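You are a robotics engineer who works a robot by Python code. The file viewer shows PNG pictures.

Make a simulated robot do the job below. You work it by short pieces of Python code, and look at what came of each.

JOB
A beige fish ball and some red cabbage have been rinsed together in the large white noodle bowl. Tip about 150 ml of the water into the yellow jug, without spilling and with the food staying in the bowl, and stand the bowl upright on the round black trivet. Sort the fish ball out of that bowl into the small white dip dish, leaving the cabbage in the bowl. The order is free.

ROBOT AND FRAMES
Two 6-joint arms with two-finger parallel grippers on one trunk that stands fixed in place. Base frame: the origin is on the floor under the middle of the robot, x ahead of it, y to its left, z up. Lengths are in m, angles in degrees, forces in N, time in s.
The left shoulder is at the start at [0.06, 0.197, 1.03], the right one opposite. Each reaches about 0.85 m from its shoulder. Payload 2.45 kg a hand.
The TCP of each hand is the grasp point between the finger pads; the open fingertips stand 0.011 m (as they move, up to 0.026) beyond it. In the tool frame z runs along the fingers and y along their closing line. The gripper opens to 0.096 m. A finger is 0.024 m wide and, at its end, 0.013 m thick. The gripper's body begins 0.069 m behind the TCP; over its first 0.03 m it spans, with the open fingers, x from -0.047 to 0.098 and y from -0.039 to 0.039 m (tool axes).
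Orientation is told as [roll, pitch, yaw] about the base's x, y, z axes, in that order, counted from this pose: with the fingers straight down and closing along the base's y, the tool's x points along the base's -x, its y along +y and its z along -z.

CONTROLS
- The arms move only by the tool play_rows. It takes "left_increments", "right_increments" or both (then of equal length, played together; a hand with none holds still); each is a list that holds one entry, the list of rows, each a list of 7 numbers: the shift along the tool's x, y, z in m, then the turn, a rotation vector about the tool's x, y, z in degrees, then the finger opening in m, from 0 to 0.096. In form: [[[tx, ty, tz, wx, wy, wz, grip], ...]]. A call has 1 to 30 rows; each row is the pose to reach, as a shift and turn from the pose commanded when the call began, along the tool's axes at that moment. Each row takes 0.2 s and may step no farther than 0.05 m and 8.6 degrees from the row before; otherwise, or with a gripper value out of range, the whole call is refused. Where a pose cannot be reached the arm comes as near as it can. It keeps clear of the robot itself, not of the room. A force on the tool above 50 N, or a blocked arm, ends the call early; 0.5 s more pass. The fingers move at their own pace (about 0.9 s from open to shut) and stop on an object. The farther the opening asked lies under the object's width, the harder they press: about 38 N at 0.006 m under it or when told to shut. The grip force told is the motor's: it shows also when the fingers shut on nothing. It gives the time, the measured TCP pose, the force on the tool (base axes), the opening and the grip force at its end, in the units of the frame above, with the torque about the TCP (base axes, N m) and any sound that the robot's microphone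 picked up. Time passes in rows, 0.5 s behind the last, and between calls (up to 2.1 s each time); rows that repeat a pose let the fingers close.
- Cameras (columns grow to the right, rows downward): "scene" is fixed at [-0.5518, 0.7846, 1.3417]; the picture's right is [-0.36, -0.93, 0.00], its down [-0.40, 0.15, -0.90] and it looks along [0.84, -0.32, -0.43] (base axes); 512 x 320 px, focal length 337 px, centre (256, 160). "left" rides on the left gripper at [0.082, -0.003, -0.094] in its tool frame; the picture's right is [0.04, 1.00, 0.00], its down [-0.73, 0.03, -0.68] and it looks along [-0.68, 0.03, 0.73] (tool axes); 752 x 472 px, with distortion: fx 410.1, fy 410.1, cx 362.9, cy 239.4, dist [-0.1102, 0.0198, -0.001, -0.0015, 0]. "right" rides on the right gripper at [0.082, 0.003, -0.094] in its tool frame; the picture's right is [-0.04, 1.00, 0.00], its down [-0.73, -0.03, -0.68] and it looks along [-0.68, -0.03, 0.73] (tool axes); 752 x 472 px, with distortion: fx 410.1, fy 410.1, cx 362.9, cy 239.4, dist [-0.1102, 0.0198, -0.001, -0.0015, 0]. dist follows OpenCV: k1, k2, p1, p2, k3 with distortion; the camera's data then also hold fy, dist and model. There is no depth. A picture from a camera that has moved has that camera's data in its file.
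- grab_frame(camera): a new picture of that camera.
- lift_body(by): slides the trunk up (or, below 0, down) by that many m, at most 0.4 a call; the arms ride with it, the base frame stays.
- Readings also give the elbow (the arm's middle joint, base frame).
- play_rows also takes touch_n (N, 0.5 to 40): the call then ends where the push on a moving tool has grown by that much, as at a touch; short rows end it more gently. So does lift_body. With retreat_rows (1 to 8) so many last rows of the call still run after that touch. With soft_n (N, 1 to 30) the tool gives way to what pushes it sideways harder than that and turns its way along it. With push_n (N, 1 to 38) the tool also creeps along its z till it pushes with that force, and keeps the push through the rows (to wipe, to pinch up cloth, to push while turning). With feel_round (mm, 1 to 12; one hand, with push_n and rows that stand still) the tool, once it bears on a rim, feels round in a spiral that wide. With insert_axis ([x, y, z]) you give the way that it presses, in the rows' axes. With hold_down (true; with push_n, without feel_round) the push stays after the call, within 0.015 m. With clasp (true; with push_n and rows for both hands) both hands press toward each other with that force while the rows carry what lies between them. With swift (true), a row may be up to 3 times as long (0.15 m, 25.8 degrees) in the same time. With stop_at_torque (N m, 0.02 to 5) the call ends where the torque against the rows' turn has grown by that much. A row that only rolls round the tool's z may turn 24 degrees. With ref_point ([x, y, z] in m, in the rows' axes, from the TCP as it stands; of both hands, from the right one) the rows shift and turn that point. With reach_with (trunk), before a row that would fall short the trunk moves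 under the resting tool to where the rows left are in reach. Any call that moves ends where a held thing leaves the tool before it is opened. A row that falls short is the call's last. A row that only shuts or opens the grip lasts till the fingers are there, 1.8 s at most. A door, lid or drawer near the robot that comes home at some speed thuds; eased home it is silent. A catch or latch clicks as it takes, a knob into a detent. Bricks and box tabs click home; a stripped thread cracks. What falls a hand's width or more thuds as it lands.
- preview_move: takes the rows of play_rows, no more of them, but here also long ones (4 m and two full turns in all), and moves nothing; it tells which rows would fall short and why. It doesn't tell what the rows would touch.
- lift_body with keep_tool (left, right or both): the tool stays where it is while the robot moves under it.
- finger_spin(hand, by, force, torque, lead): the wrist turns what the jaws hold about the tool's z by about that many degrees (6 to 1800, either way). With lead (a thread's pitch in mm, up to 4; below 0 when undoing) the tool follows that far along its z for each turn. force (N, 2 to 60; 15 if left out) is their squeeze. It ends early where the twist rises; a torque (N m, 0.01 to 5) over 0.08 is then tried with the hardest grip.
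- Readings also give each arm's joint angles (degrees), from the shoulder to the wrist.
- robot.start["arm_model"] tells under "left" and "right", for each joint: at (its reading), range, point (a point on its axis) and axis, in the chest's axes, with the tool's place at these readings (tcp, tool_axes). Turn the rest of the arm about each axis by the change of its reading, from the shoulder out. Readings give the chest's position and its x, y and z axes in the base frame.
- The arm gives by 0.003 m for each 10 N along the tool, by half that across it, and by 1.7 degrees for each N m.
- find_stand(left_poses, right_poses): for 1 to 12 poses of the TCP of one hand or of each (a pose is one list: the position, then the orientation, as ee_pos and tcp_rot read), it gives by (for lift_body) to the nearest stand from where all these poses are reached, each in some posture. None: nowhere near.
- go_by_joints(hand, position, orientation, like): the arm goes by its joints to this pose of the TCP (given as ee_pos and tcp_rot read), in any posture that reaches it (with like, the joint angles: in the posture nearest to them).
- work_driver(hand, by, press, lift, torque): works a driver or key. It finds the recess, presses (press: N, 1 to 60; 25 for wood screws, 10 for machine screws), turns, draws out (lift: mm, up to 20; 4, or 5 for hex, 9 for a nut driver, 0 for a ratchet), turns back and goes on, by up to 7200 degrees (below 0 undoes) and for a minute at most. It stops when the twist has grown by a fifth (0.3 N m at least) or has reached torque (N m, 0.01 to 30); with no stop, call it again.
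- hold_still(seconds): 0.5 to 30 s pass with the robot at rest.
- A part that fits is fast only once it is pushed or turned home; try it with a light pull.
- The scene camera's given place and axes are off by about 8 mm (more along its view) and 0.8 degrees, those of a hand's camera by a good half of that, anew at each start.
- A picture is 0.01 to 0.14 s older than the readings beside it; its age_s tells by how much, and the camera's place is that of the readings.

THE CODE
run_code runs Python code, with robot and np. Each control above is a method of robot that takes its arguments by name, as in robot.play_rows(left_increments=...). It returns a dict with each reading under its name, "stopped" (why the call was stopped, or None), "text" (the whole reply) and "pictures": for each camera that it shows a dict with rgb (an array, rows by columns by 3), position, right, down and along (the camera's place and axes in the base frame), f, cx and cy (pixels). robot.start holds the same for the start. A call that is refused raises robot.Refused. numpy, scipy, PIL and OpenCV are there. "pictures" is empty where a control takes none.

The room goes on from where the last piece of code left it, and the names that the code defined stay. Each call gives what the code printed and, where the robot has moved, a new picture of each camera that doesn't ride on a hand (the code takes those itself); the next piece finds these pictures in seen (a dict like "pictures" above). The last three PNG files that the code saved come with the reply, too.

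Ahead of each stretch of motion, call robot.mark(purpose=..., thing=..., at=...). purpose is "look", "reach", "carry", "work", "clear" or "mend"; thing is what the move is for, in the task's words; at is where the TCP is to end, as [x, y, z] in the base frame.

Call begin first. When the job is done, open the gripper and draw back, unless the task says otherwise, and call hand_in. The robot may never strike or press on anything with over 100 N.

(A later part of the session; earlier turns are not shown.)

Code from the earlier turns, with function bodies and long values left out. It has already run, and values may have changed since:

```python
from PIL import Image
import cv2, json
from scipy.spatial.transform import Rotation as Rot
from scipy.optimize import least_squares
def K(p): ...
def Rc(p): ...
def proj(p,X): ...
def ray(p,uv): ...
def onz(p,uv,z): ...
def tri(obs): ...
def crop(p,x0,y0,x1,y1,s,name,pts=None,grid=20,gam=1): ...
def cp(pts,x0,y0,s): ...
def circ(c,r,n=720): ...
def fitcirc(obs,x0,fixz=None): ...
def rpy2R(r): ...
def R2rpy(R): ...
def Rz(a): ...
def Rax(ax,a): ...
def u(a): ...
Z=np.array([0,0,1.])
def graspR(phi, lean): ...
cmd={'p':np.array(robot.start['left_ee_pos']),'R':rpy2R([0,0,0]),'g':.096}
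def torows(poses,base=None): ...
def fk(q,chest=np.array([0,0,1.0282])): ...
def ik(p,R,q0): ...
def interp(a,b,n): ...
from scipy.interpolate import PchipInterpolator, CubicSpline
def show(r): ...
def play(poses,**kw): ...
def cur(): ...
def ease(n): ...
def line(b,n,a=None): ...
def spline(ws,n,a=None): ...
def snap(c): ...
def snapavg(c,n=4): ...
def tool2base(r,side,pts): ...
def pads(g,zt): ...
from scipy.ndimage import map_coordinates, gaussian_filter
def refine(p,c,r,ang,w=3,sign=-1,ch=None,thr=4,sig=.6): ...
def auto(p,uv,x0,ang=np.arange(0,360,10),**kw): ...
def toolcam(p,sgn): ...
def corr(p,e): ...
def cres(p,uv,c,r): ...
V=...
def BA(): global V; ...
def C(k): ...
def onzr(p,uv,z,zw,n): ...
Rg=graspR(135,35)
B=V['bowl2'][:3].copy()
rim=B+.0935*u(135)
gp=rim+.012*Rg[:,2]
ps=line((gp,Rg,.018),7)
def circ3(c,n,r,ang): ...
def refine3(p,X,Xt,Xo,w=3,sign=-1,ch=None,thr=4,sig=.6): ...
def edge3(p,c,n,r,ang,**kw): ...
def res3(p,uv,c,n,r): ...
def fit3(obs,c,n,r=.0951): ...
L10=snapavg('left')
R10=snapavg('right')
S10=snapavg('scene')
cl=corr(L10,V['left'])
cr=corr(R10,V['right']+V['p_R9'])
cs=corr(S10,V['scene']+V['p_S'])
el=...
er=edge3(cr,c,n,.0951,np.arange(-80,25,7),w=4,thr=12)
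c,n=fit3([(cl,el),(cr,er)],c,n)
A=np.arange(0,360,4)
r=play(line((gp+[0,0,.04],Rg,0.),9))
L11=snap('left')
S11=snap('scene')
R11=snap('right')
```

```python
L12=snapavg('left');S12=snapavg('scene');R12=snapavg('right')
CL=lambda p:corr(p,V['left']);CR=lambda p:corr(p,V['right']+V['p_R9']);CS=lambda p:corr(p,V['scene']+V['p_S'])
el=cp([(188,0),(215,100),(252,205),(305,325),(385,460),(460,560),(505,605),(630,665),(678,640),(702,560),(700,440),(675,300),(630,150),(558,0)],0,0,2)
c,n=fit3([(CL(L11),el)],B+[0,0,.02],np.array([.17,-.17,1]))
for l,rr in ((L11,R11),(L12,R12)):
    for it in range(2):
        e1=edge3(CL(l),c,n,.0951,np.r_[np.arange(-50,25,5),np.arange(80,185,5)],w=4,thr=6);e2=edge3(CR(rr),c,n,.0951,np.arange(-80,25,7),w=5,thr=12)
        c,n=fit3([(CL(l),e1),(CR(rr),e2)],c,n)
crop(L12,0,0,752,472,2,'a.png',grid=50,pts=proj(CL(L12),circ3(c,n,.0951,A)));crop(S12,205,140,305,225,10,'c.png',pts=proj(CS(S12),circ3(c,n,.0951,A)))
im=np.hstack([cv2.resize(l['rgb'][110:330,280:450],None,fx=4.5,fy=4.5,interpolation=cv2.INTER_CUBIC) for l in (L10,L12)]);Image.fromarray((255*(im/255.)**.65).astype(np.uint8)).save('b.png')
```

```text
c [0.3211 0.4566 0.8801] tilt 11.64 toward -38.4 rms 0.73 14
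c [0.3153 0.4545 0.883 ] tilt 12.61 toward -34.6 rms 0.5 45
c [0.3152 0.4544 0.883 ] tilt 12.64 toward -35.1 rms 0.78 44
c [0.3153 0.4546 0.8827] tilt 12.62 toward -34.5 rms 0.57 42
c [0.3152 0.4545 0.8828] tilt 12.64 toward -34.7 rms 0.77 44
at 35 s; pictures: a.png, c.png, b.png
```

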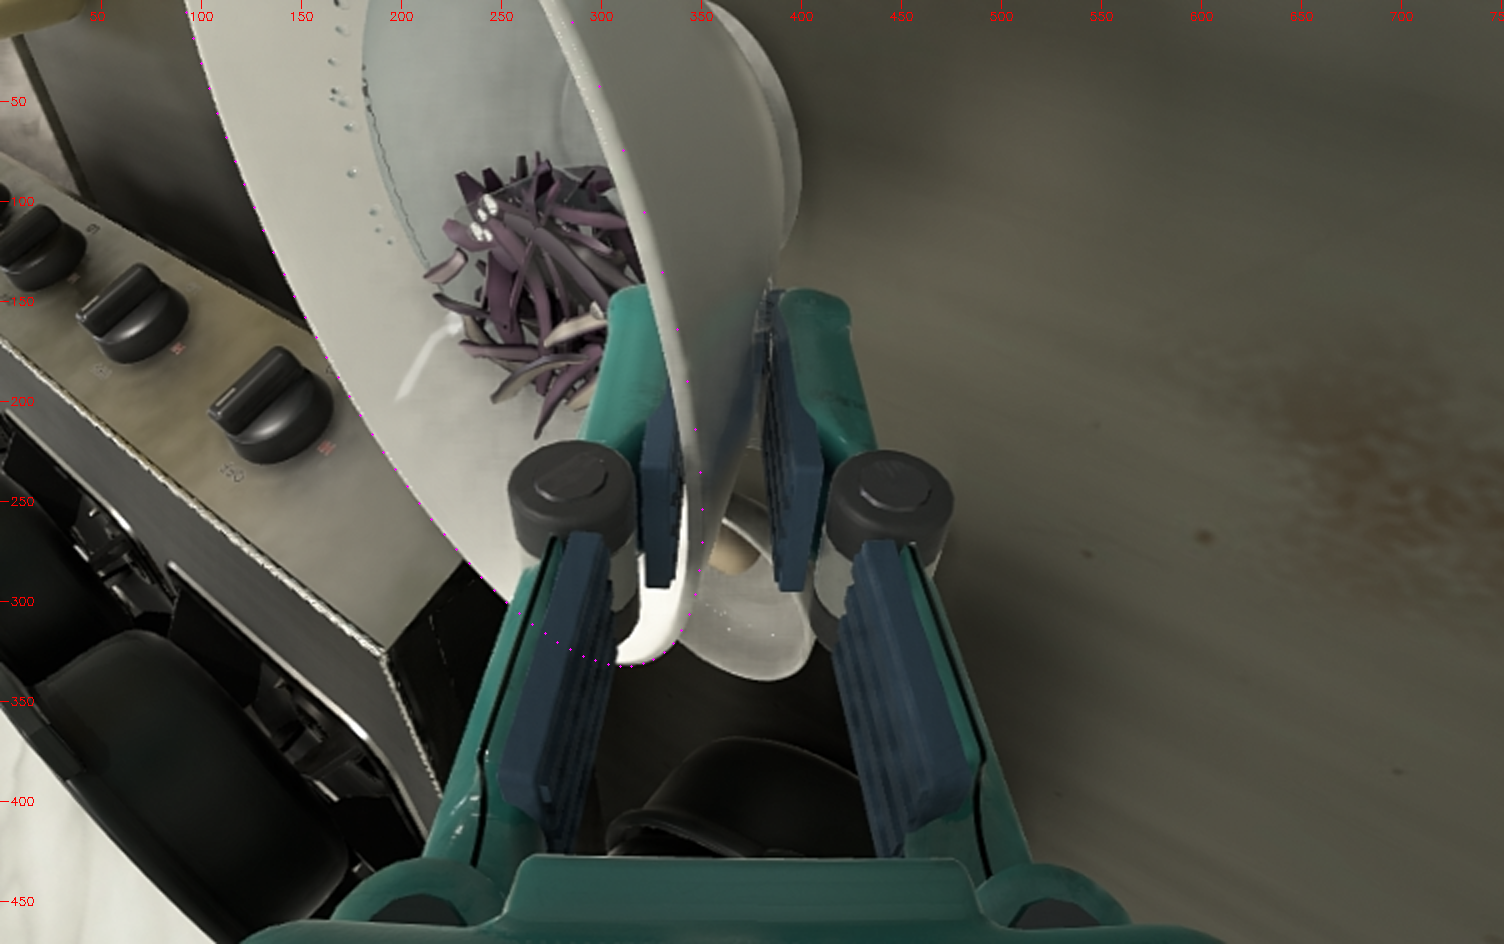

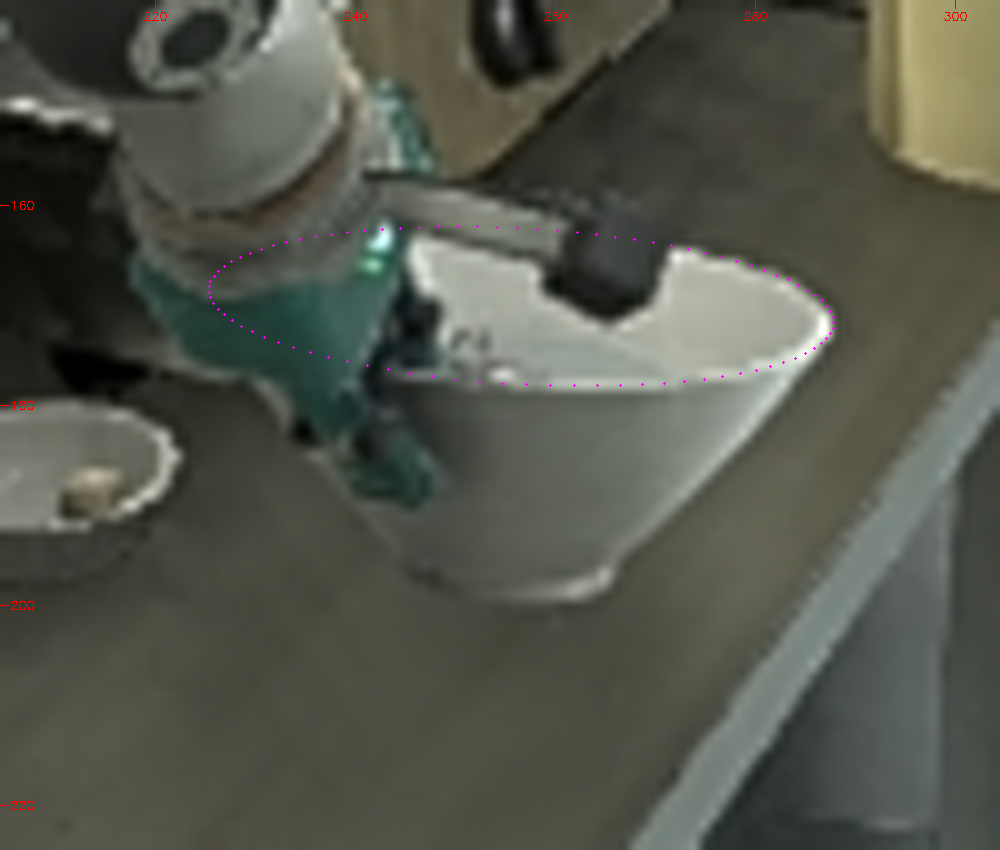

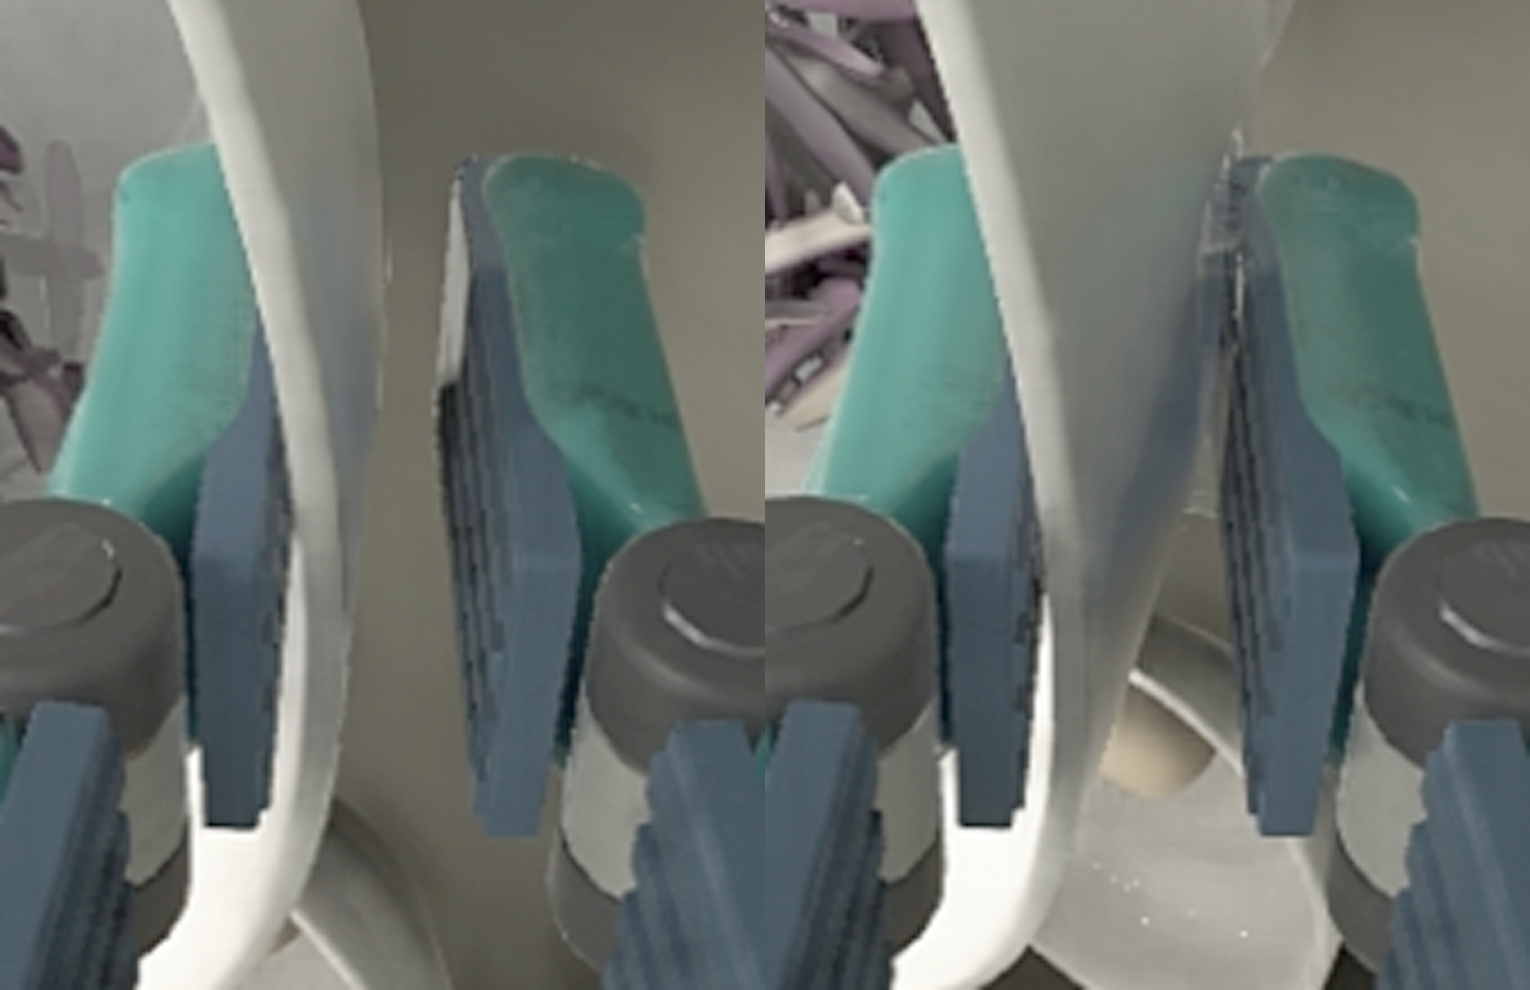

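```python
def setbowl(c,n):
    global cT,MT
    e=-u(135);e=e-n*(e@n);e/=np.linalg.norm(e);M=np.c_[e,np.cross(n,e),n]
    cT=cmd['R'].T@(c-cmd['p']);MT=cmd['R'].T@M
setbowl(c,n);print(cT,MT)
def bowlM(th,az=-45): return Rz(az)@Rax([0,1,0],th)
def pose_c(c,th,az=-45):
    R=bowlM(th,az)@MT.T;return (c-R@cT,R,0.)
def pose_lip(lip,th,az=-45): return pose_c(lip-.094*bowlM(th,az)[:,0],th,az)
pin=np.polyfit([0,.0385,.079],[.0922,.0642,.031],2)
def vol(th,h):  # h: water level over the rim centre
    d=np.linspace(0,.079,400);d=(d[1:]+d[:-1])/2;rr=np.polyval(pin,d);t=np.radians(max(th,.3))
    x0=np.clip((-d*np.cos(t)-h)/np.sin(t)/rr,-1,1);return float((rr**2*(np.arccos(x0)-x0*np.sqrt(1-x0**2))).sum()*(.079/399)*1e6)
print('V0',vol(0,-.0408))
for th in range(22,44,2): print(th,[round(vol(th,-.0922*np.sin(np.radians(th))+h)) for h in (0,.001,.002,.004)])
J=V['jug'][:3].copy();JR=circ(J,.0697,180)
prof=np.array([(0,.095),(.0385,.069),(.06,.052),(.078,.036),(.086,.034),(.086,0)])
prof=np.concatenate([np.linspace(prof[i],prof[i+1],30) for i in range(5)])
def clear(ps):
    M=ps[1]@MT;cc=ps[0]+ps[1]@cT;q=(JR-cc)@M;dr=np.c_[-q[:,2],np.hypot(q[:,0],q[:,1])]
    d=np.linalg.norm(dr[:,None]-prof[None],axis=2).min(1);ins=(dr[:,0]<.086)&(dr[:,1]<np.interp(dr[:,0],prof[:120,0],prof[:120,1]));return np.where(ins,-d,d).min()
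for th in (10,20,26,30,34,38):
    print(th,[round(clear(pose_lip(J+.012*u(135)+h*Z,th)),4) for h in (.03,.04,.05,.06,.07,.08)])
c_now=c.copy()
ws=[pose_c(c_now+[.003,-.005,.07],4),pose_c(c_now+[.03,-.04,.16],2),pose_c(J+.22*u(135)+.112*Z,3),pose_lip(J+.014*u(135)+.075*Z,15)]
carry=spline(ws,30);print([round(clear(p),3) for p in carry]);print(carry[-1][0],R2rpy(carry[-1][1]))
cc=np.array([p+R@cT for p,R,g in [cur()]*2+carry+carry[-1:]]);print('acc',np.abs(np.diff(cc,2,axis=0)).max(0)/.04)
q=r['left_joint angles']
for i,s in enumerate(carry+[pose_lip(J+.012*u(135)+.045*Z,t) for t in (25,33,40)]):
    q,e=ik(s[0],s[1],q)
    if i%4==0 or i>28:print(i,q.round(0))
print(robot.preview_move(left_increments=[torows(carry)])['text'])
```

```text
[ 0.0002 -0.0685  0.0579] [[ 0.0086 -0.9992 -0.039 ]
 [-0.6766  0.0229 -0.736 ]
 [ 0.7363  0.0327 -0.6758]]
V0 274.8920549074061
22 [380, 397, 414, 448]
24 [338, 354, 370, 403]
26 [298, 313, 328, 360]
28 [260, 274, 289, 319]
30 [224, 237, 252, 280]
32 [189, 203, 216, 244]
34 [157, 170, 183, 209]
36 [128, 140, 152, 177]
38 [103, 113, 124, 147]
40 [80, 89, 99, 121]
42 [60, 69, 78, 97]
10 [np.float64(-0.0202), np.float64(-0.0127), np.float64(-0.0051), np.float64(0.0028), np.float64(0.0106), np.float64(0.0173)]
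20 [np.float64(-0.009), np.float64(-0.0005), np.float64(0.0081), np.float64(0.0169), np.float64(0.0257), np.float64(0.0343)]
26 [np.float64(-0.0022), np.float64(0.0068), np.float64(0.0158), np.float64(0.0251), np.float64(0.0343), np.float64(0.0436)]
30 [np.float64(0.0023), np.float64(0.0116), np.float64(0.0209), np.float64(0.0303), np.float64(0.0398), np.float64(0.0493)]
34 [np.float64(0.0068), np.float64(0.0163), np.float64(0.0259), np.float64(0.0354), np.float64(0.045), np.float64(0.0547)]
38 [np.float64(0.0113), np.float64(0.021), np.float64(0.0307), np.float64(0.0404), np.float64(0.0501), np.float64(0.0599)]
[np.float64(0.288), np.float64(0.286), np.float64(0.282), np.float64(0.277), np.float64(0.272), np.float64(0.266), np.float64(0.26), np.float64(0.255), np.float64(0.248), np.float64(0.24), np.float64(0.231), np.float64(0.221), np.float64(0.21), np.float64(0.195), np.float64(0.178), np.float64(0.161), np.float64(0.145), np.float64(0.128), np.float64(0.112), np.float64(0.098), np.float64(0.084), np.float64(0.071), np.float64(0.06), np.float64(0.05), np.float64(0.042), np.float64(0.035), np.float64(0.03), np.float64(0.026), np.float64(0.024), np.float64(0.024)]
[0.4541 0.2686 1.0956] [-32.4287  -2.2866  44.8973]
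acc [0.0559 0.1035 0.1363]
0 [ 75.  16.   0. 108.  29.  59. -50.]
4 [ 76.  15.   0. 106.  33.  65. -53.]
8 [ 77.  10.   0. 105.  35.  73. -51.]
12 [ 69.  -0.   0. 107.  36.  77. -40.]
16 [ 52.  -9.   0. 114.  35.  68. -25.]
20 [ 32. -10.   0. 116.  30.  56.  -6.]
24 [ 17.  -5.   0. 112.  16.  51.  15.]
28 [ 10.  -2.   0. 108.   9.  51.  25.]
29 [ 10.  -2.   0. 108.   9.  51.  26.]
30 [  3.   3.   0. 102.  -5.  58.  40.]
31 [ -3.   8.   0.  92. -12.  70.  48.]
32 [ -8.  13.   0.  82. -17.  81.  53.]
every row is in reach
at 37 s; pictures: scene
```

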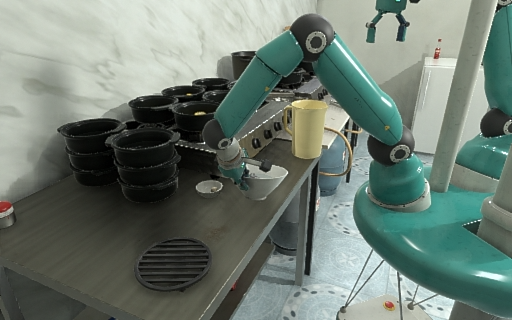

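```python
robot.mark(purpose='carry',thing='large white noodle bowl',at=list(map(float,carry[-1][0])))
r=play(carry);show(r)
rw0=robot.hold_still(seconds=2.0);print(rw0['text'])
L13=snap('left');S13=snap('scene');R13=snap('right')
def pred(): return cmd['p']+cmd['R']@cT,(cmd['R']@MT)[:,2]
c,n=pred()
crop(L13,0,0,752,472,2,'a.png',grid=50,pts=proj(CL(L13),np.r_[circ3(c,n,.0951,A),JR[::3]]));crop(S13,225,30,345,170,7,'c.png',pts=proj(CS(S13),circ3(c,n,.0951,A)));crop(R13,330,130,752,472,3,'b.png',pts=proj(CR(R13),circ3(c,n,.0951,A)))
```

```text
{'stopped': None, 'clock': 43.5, 'left_ee_pos': [0.455, 0.2659, 1.0935], 'left_tcp_rot': [-32.6, -2.4, 45.0], 'left_ft_force': [-0.2, 0.8, -6.9], 'left_moment': [0.37, 0.43, -0.01], 'left_opening': 0.0123, 'left_finger_force': 37.9, 'left_joint angles': [10.0, -1.8, 0.0, 108.4, 8.7, 50.5, 25.7], 'chest position': [0.0005, 0.0001, 1.0282]}
clock: 45.5
left_ee_pos: [0.4547, 0.2674, 1.0935]
left_tcp_rot: [-32.6, -2.4, 45.0]
left_ft_force: [0.0, -0.2, -6.9]
left_mean force: [-0.03, -0.17, -7.2]
left_moment: [0.39, 0.44, 0.0]
left_opening: 0.0123
left_finger_force: 38.2
left_joint angles: [10.1, -1.8, 0.0, 108.3, 8.7, 50.6, 25.6]
left_elbow: [0.0854, 0.3159, 1.3425]
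right_ee_pos: [0.2991, 0.0556, 1.2519]
right_tcp_rot: [0.1, 0.2, 0.0]
right_ft_force: [0.5, -0.4, -0.6]
right_mean force: [0.0, -0.11, -0.15]
right_moment: [0.0, -0.01, -0.03]
right_opening: 0.0961
right_finger_force: 0.2
right_joint angles: [-58.5, 24.8, 0.0, 63.9, -10.9, 108.3, 56.6]
right_elbow: [0.1494, -0.157, 1.3511]
trunk travel left (down, up): [-0.505, 0.085]
chest position: [0.0008, 0.0012, 1.0281]
chest axes: [[1.0, 0.0, -0.0009], [0.0, 1.0, -0.0002], [0.0009, 0.0002, 1.0]]
at 46 s; pictures: scene, a.png, c.png, b.png
```

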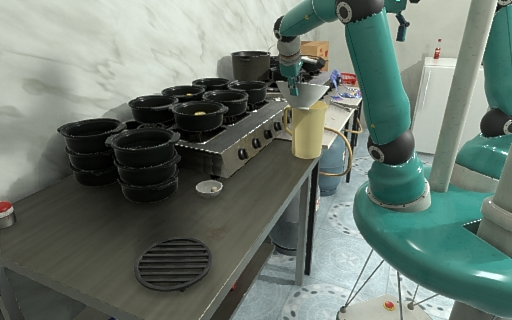

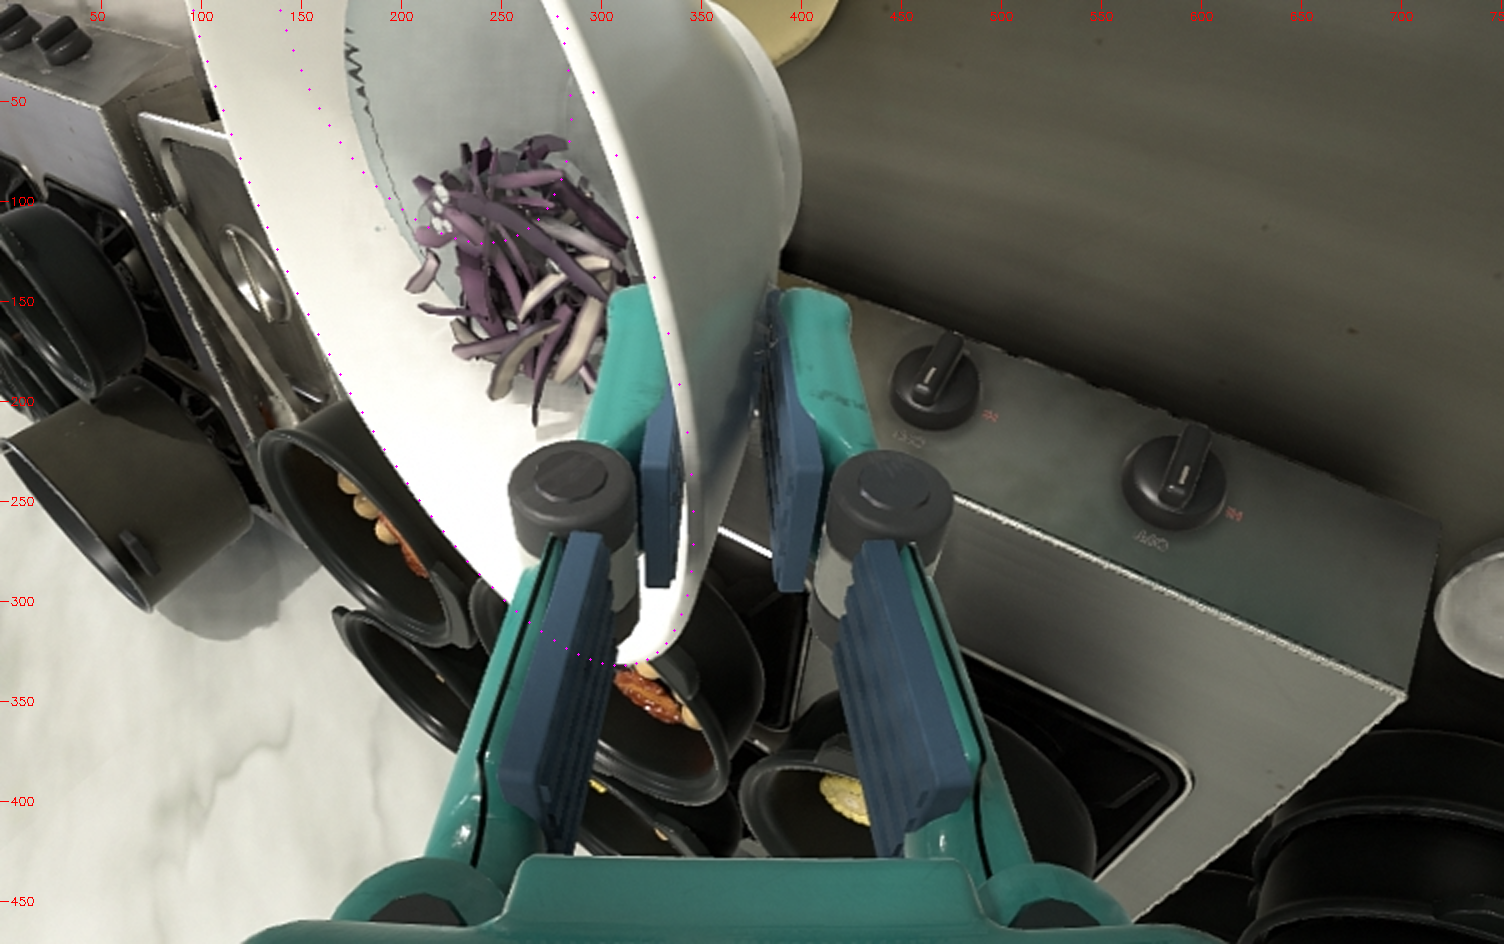

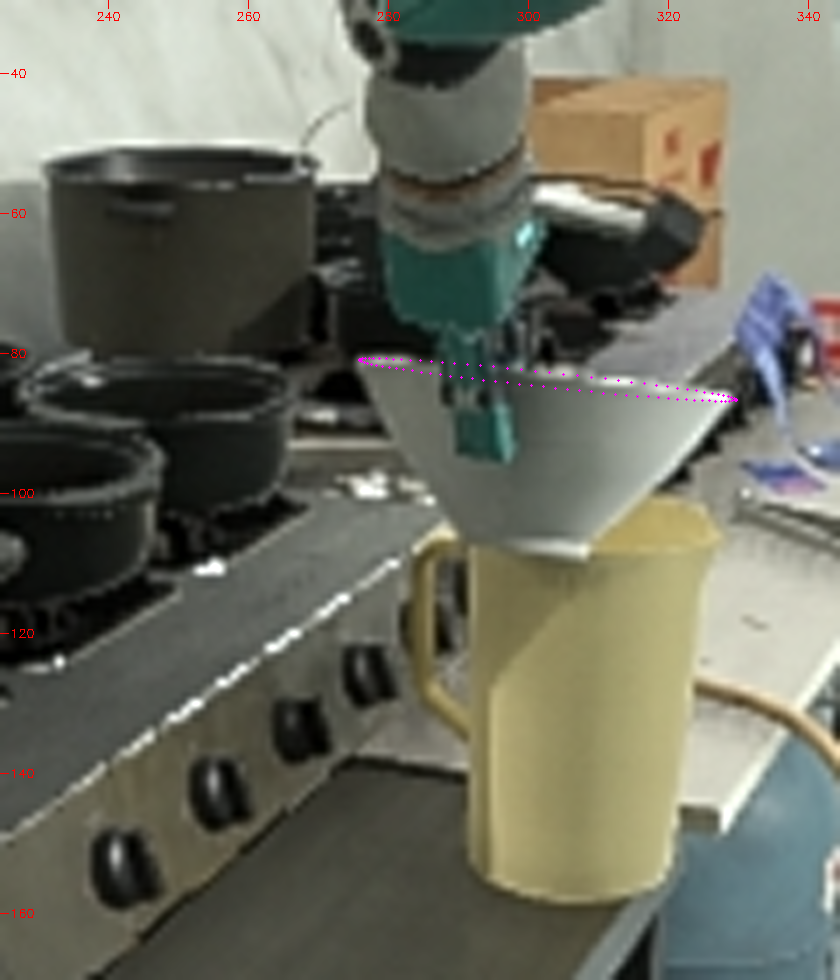

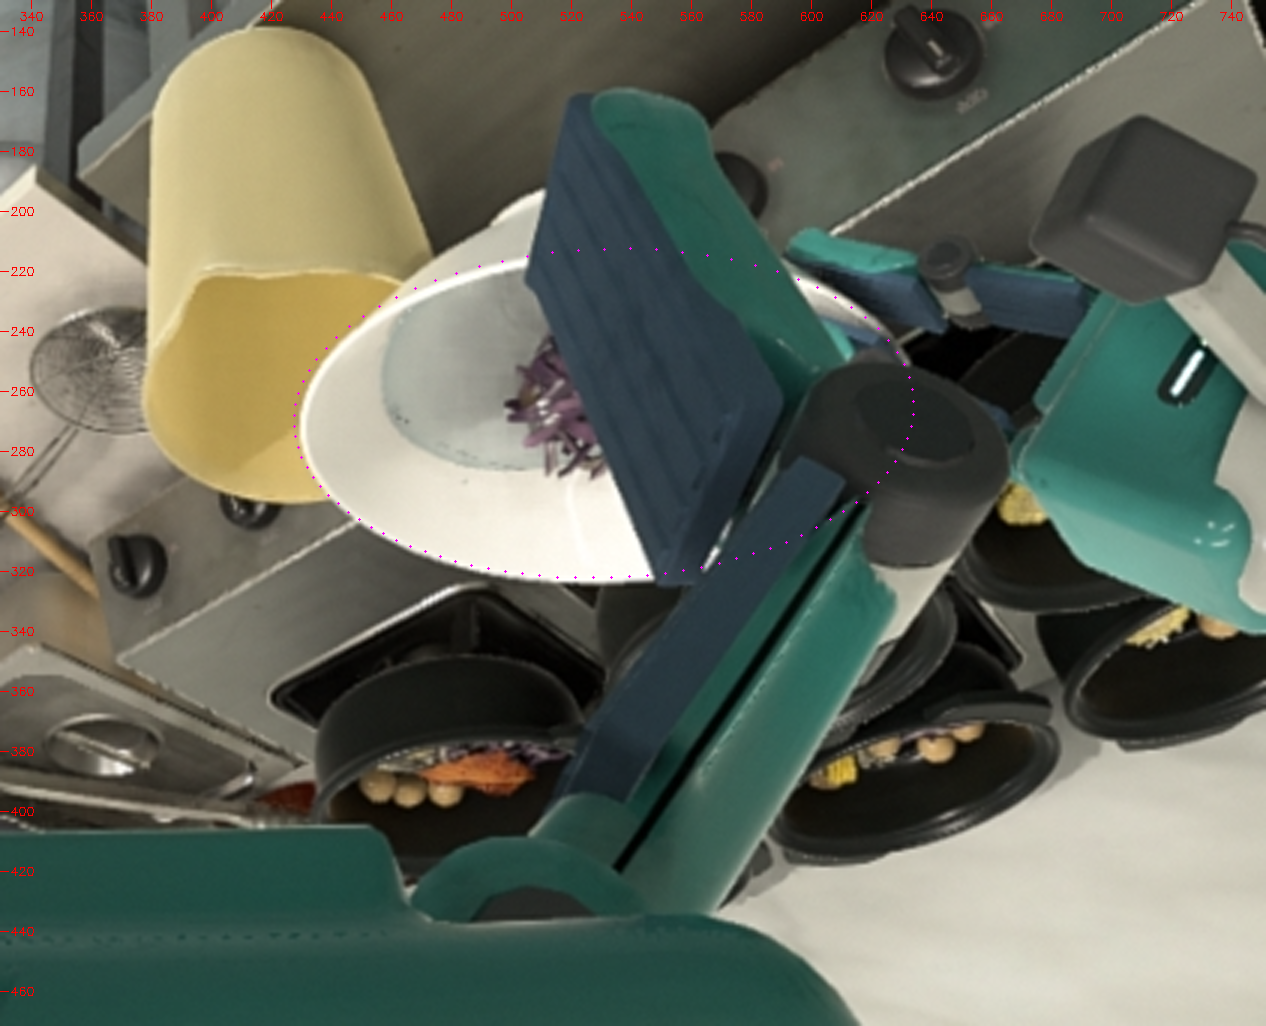

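```python
CR2=lambda p:corr(p,V['right'])
def bowlfit(l,rr,skip=0):
    c,n=pred()
    for it in range(2):
        aL=np.arange(-50,22,4);aR=np.arange(-140,40,5);aL=aL[abs(aL+45)>=skip];aR=aR[abs(aR+45)>=skip]
        e1=edge3(CL(l),c,n,.0951,np.r_[aL,np.arange(85,185,8)],w=5,thr=10);e2=edge3(CR2(rr),c,n,.0951,aR,w=4,thr=8,ch=[0,0,1])
        c,n=fit3([(CL(l),e1),(CR2(rr),e2)],c,n)
    return c,n
def wline(c,n,h,ang):
    M=Rot.align_vectors([n],[Z])[0].as_matrix();o=[]
    d=np.linspace(-.02,.079,300)
    for a in ang:
        X=c+(np.polyval(pin,d)[:,None]*u(a)-d[:,None]*Z)@M.T
        z=X[::-1,2];o.append([np.interp(c[2]+h,z,X[::-1,k]) for k in range(3)])
    return np.array(o)
def waterfit(c,n,cams):
    th=np.degrees(np.arccos(n[2]));res=[]
    for p,ang in cams:
        g=p['rgb'].astype(float);g=gaussian_filter(g[...,0],.6);hs=np.arange(-.07,-.035,.0001);sc=[]
        for h in hs:
            q=proj(p,wline(c,n,h,ang));sc.append(map_coordinates(g,[q[:,1],q[:,0]],order=1,mode='nearest').mean())
        d=np.gradient(gaussian_filter(np.array(sc),1));d[hs>-.0922*np.sin(np.radians(th))+.006]=0;h=hs[d.argmax()];res.append(h);print('h',round(h,4),'vol',round(vol(th,h)),'over lip',round(h+.0922*np.sin(np.radians(th)),4))
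    return res
L13=snapavg('left',3);R13=snapavg('right',3)
c,n=bowlfit(L13,R13)
hh=waterfit(c,n,[(CL(L13),np.arange(-50,0,3)),(CR2(R13),np.arange(-80,20,3))])
crop(R13,400,190,560,340,7,'b.png',pts=proj(CR2(R13),np.r_[circ3(c,n,.0951,A),wline(c,n,hh[1],A)]),gam=2)
crop(L13,80,0,380,260,4,'a.png',pts=proj(CL(L13),np.r_[circ3(c,n,.0951,A),wline(c,n,hh[0],A)]),gam=2)
```

```text
c [0.5192 0.2074 1.0826] tilt 14.05 toward -46.0 rms 1.32 62
c [0.5194 0.2075 1.0824] tilt 14.01 toward -46.2 rms 0.77 64
h -0.0443 vol 235 over lip -0.022
h -0.0442 vol 236 over lip -0.0219
at 49 s; pictures: b.png, a.png
```

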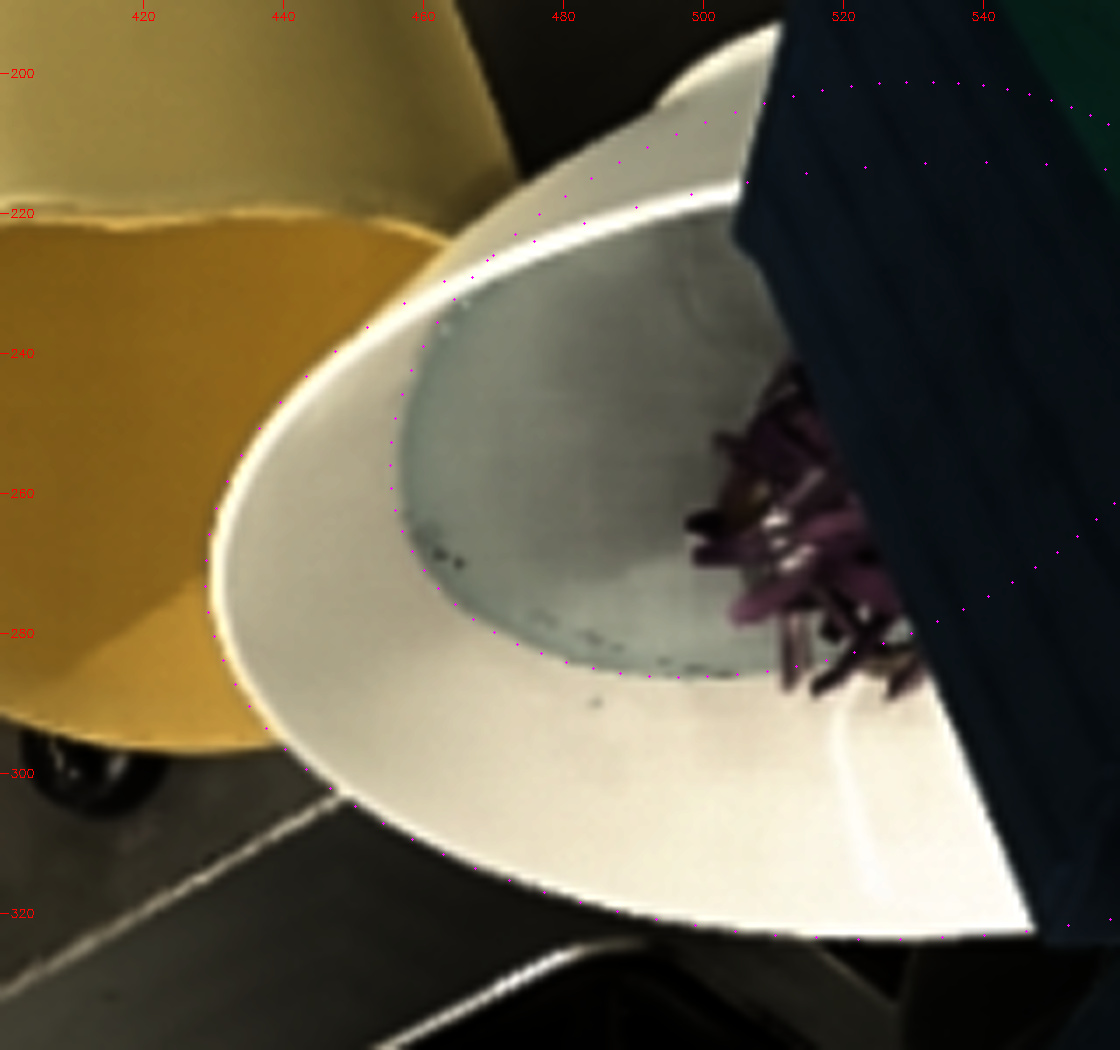

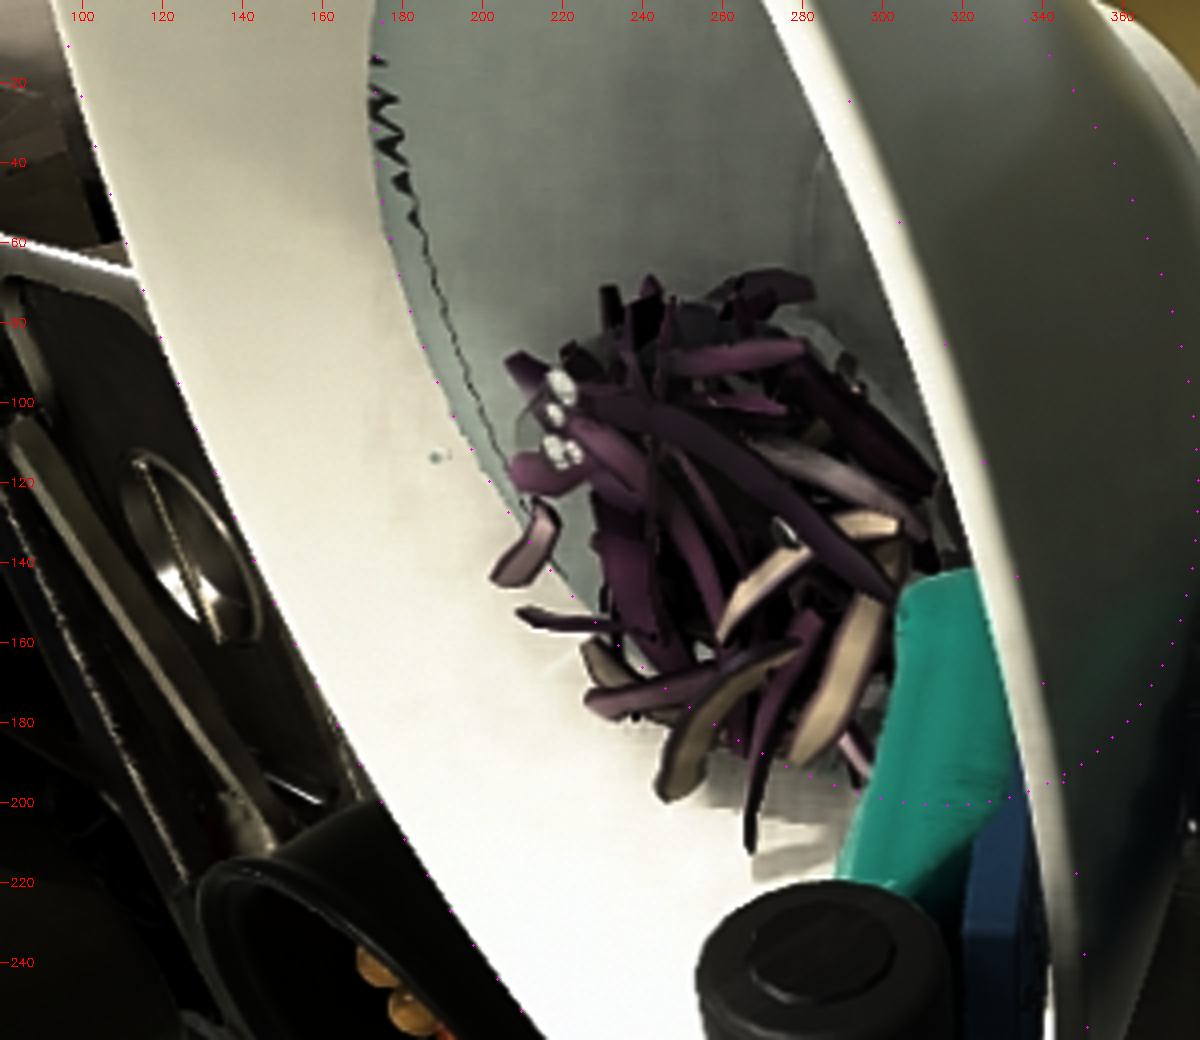

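```python
setbowl(c,n)
lip0=c+.094*(cmd['R']@MT)[:,0];print(lip0-J)
fh=PchipInterpolator([14,22,29,35,43],[lip0[2]-J[2],.061,.049,.041,.034])
def pourpose(th):
    w=np.clip((th-14)/13,0,1);w=w*w*(3-2*w);l=(1-w)*lip0+w*(J+.004*u(135));l[2]=J[2]+fh(th);return pose_lip(l,th)
print([(t,round(float(clear(pourpose(t))),4)) for t in (14,18,22,26,30,34,38,42)])
th1=PchipInterpolator([0,2,8,13,17,30],[14,15,23.5,28,29.7,33.3])(np.arange(1,31));print(th1)
print(robot.preview_move(left_increments=[torows([pourpose(t) for t in np.arange(15,44)])])['text'])
# cabbage watch: dark pixels on the wall close to the lip
Mb=cmd['R']@MT
band=np.array([c+Mb@(np.polyval(pin,d)*u(a)-d*Z) for d in (.002,.004) for a in np.arange(-6,45,1.)]);bq=proj(CL(L13),band);bq=bq[bq[:,1]>1]
def lipdark(l): g=l['rgb'].astype(float)[...,1];v=map_coordinates(g,[bq[:,1],bq[:,0]],order=1);return float((v<85).mean())
print(len(bq),lipdark(L13),proj(CL(L13),lip0))
```

```text
[-0.0071  0.0113  0.0755]
[(14, 0.0219), (18, 0.0207), (22, 0.0183), (26, 0.0164), (30, 0.0159), (34, 0.0161), (38, 0.0171), (42, 0.0189)]
[14.3966 15.     15.9532 17.3263 18.9434 20.6287 22.2062 23.5    24.5766 25.5977 26.5305 27.3423 28.     28.5208 28.9607 29.3453 29.7    30.0458
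 30.3855 30.7178 31.041  31.3538 31.6546 31.9419 32.2143 32.4702 32.7083 32.9269 33.1246 33.3   ]
every row is in reach
102 0.0 [[114.9232  69.8788]]
at 51 s; pictures: scene
```

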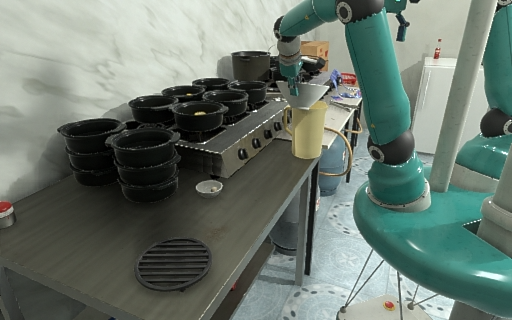

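```python
robot.mark(purpose='work',thing='water from the noodle bowl into the yellow jug',at=list(map(float,pourpose(40)[0])))
rw1=robot.hold_still(seconds=5.0);W0=-(2*rw0['left_mean force'][2]+5*rw1['left_mean force'][2])/7;print(rw1['left_mean force'],rw1['right_mean force'],rw1['left_moment'],W0)
FR=[];th=14;ok=True
def stage(ths):
    global th,ok,r
    r=play([pourpose(t) for t in ths]);th=ths[-1];l=snap('left');rr=snap('right');FR.append((th,l,rr,r))
    print(round(th,1),r['clock'],r['stopped'],r['left_ft_force'],r.get('left_mean force'),r['left_moment'],r['left_opening'],r['left_tcp_rot'],'dark',lipdark(l))
    ok=r['stopped'] is None and lipdark(l)<.3
for ths in (th1,np.linspace(33.3,36.7,12)[1:],np.linspace(36.7,39.5,11)[1:]):
    stage(ths)
    if not ok: break
if ok:
    h=robot.hold_still(seconds=3.0);m=(W0+h['left_mean force'][2])/9.81e-3;print('mean',h['left_mean force'],h['left_moment'],m)
    add=float(np.clip((150-(.65*(m+7)+.35*133))/11,0,2.5));print('add',add)
    if add>.4:
        stage(np.linspace(th,th+add,7)[1:])
        if ok: h=robot.hold_still(seconds=2.0);print('mean',h['left_mean force'],h['left_moment'],(W0+h['left_mean force'][2])/9.81e-3)
    FR.append((th,snap('left'),snap('right'),h))
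if r['stopped'] is None:
    thmax=th;r=play([pourpose(th+(22-th)*t) for t in ease(14)]);show(r)
Image.fromarray(np.hstack([f[1]['rgb'][0:260,80:380] for f in FR])).save('a.png')
Image.fromarray(cv2.resize(np.hstack([f[2]['rgb'][110:345,365:525] for f in FR]),None,fx=2,fy=2,interpolation=cv2.INTER_CUBIC)).save('b.png')
```

```text
[-0.06, 0.12, -7.23] [0.02, 0.02, 0.12] [0.42, 0.42, 0.02] 7.221428571428572
33.3 62.8 None [-0.6, 0.9, -8.0] None [0.28, 0.3, -0.01] 0.0123 [-13.1, -1.7, 44.1] dark 0.0
36.7 65.8 None [-0.4, -0.2, -5.7] None [0.26, 0.29, 0.01] 0.0123 [-9.6, -2.0, 44.1] dark 0.06862745098039216
39.5 68.5 None [0.1, 0.2, -5.8] None [0.23, 0.23, -0.02] 0.0123 [-6.9, -1.8, 44.0] dark 0.0392156862745098
mean [-0.06, -0.14, -5.93] [0.19, 0.23, 0.02] 131.6440949468474
add 1.2119398440499263
40.7 73.3 None [0.1, 0.5, -6.4] None [0.23, 0.17, 0.0] 0.0123 [-5.8, -1.7, 44.0] dark 0.049019607843137254
mean [0.02, -0.17, -5.83] [0.21, 0.2, 0.0] 141.83777486529792
{'stopped': None, 'clock': 79.1, 'left_ee_pos': [0.4631, 0.2567, 1.1039], 'left_tcp_rot': [-24.3, -2.1, 44.7], 'left_ft_force': [0.0, 0.7, -4.5], 'left_moment': [0.29, 0.29, -0.02], 'left_opening': 0.0123, 'left_finger_force': 37.2, 'left_joint angles': [2.9, 2.0, 0.0, 101.4, -2.9, 58.2, 39.2], 'chest position': [0.0007, 0.0012, 1.0281]}
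at 79 s; pictures: scene, a.png, b.png
```

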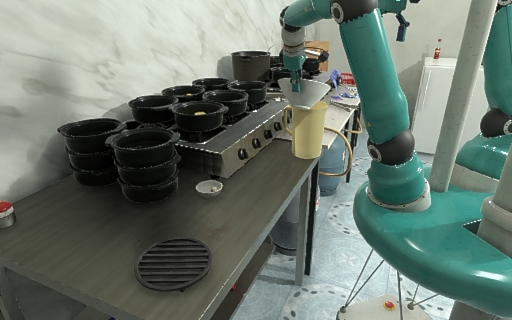

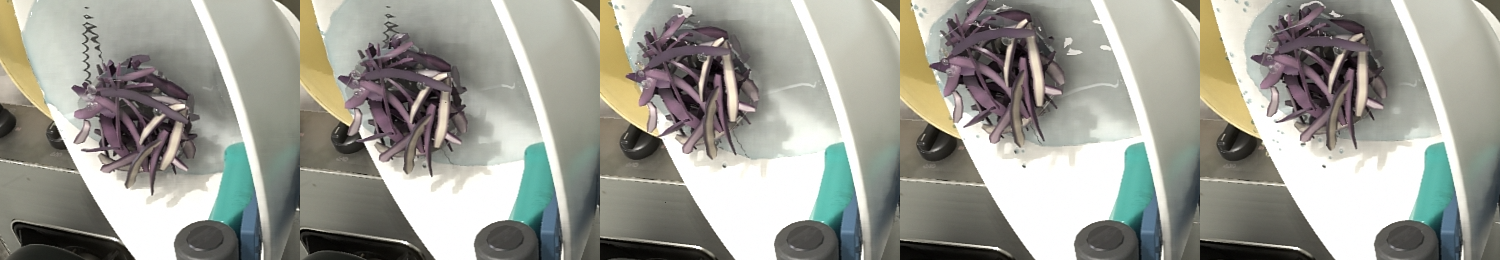

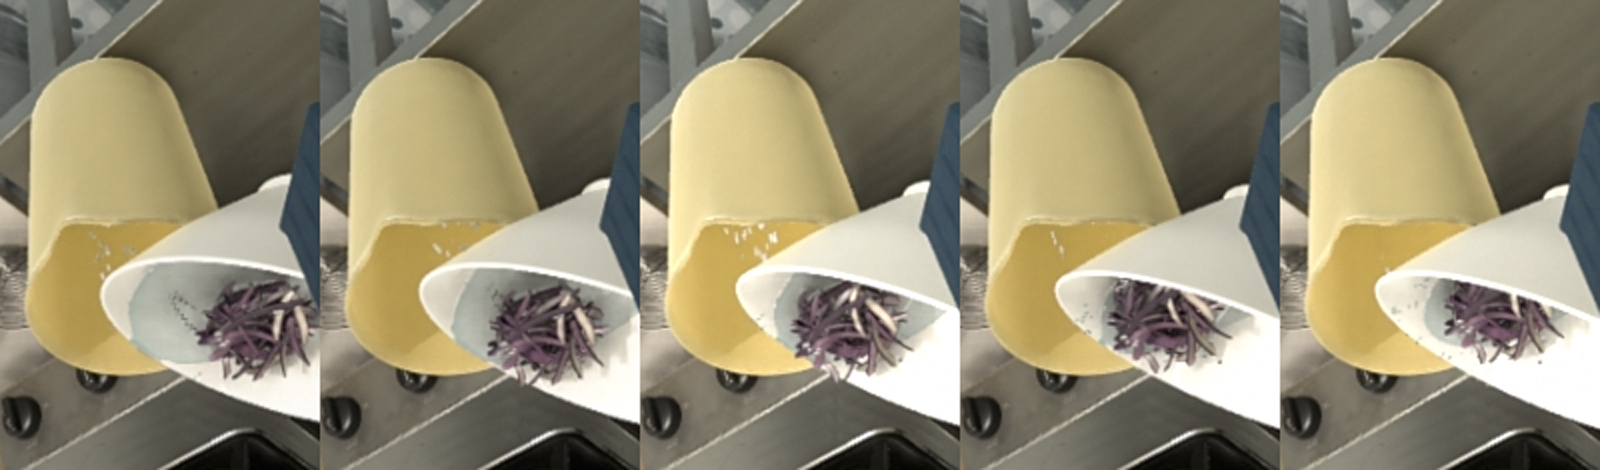

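```python
h2=robot.hold_still(seconds=7.0);print(h2['left_mean force'],h2['right_mean force'],h2['left_moment'],(W0+h2['left_mean force'][2])/9.81e-3)
L14=snap('left');R14=snap('right');S14=snap('scene')
print(pred());c,n=bowlfit(L14,R14)
crop(R14,330,60,600,345,4,'b.png');crop(L14,0,0,752,472,2,'a.png',grid=50);crop(S14,225,60,345,200,7,'c.png')
```

```text
[-0.03, 0.0, -5.7] [0.0, 0.02, -0.04] [0.27, 0.28, 0.01] 155.08955875928362
(array([0.5252, 0.199 , 1.0804]), array([ 0.2649, -0.2649,  0.9272]))
c [0.5248 0.1971 1.0805] tilt 22.36 toward -44.9 rms 0.58 56
c [0.5247 0.1968 1.0806] tilt 22.49 toward -44.8 rms 1.04 65
at 89 s; pictures: scene, b.png, a.png, c.png
```

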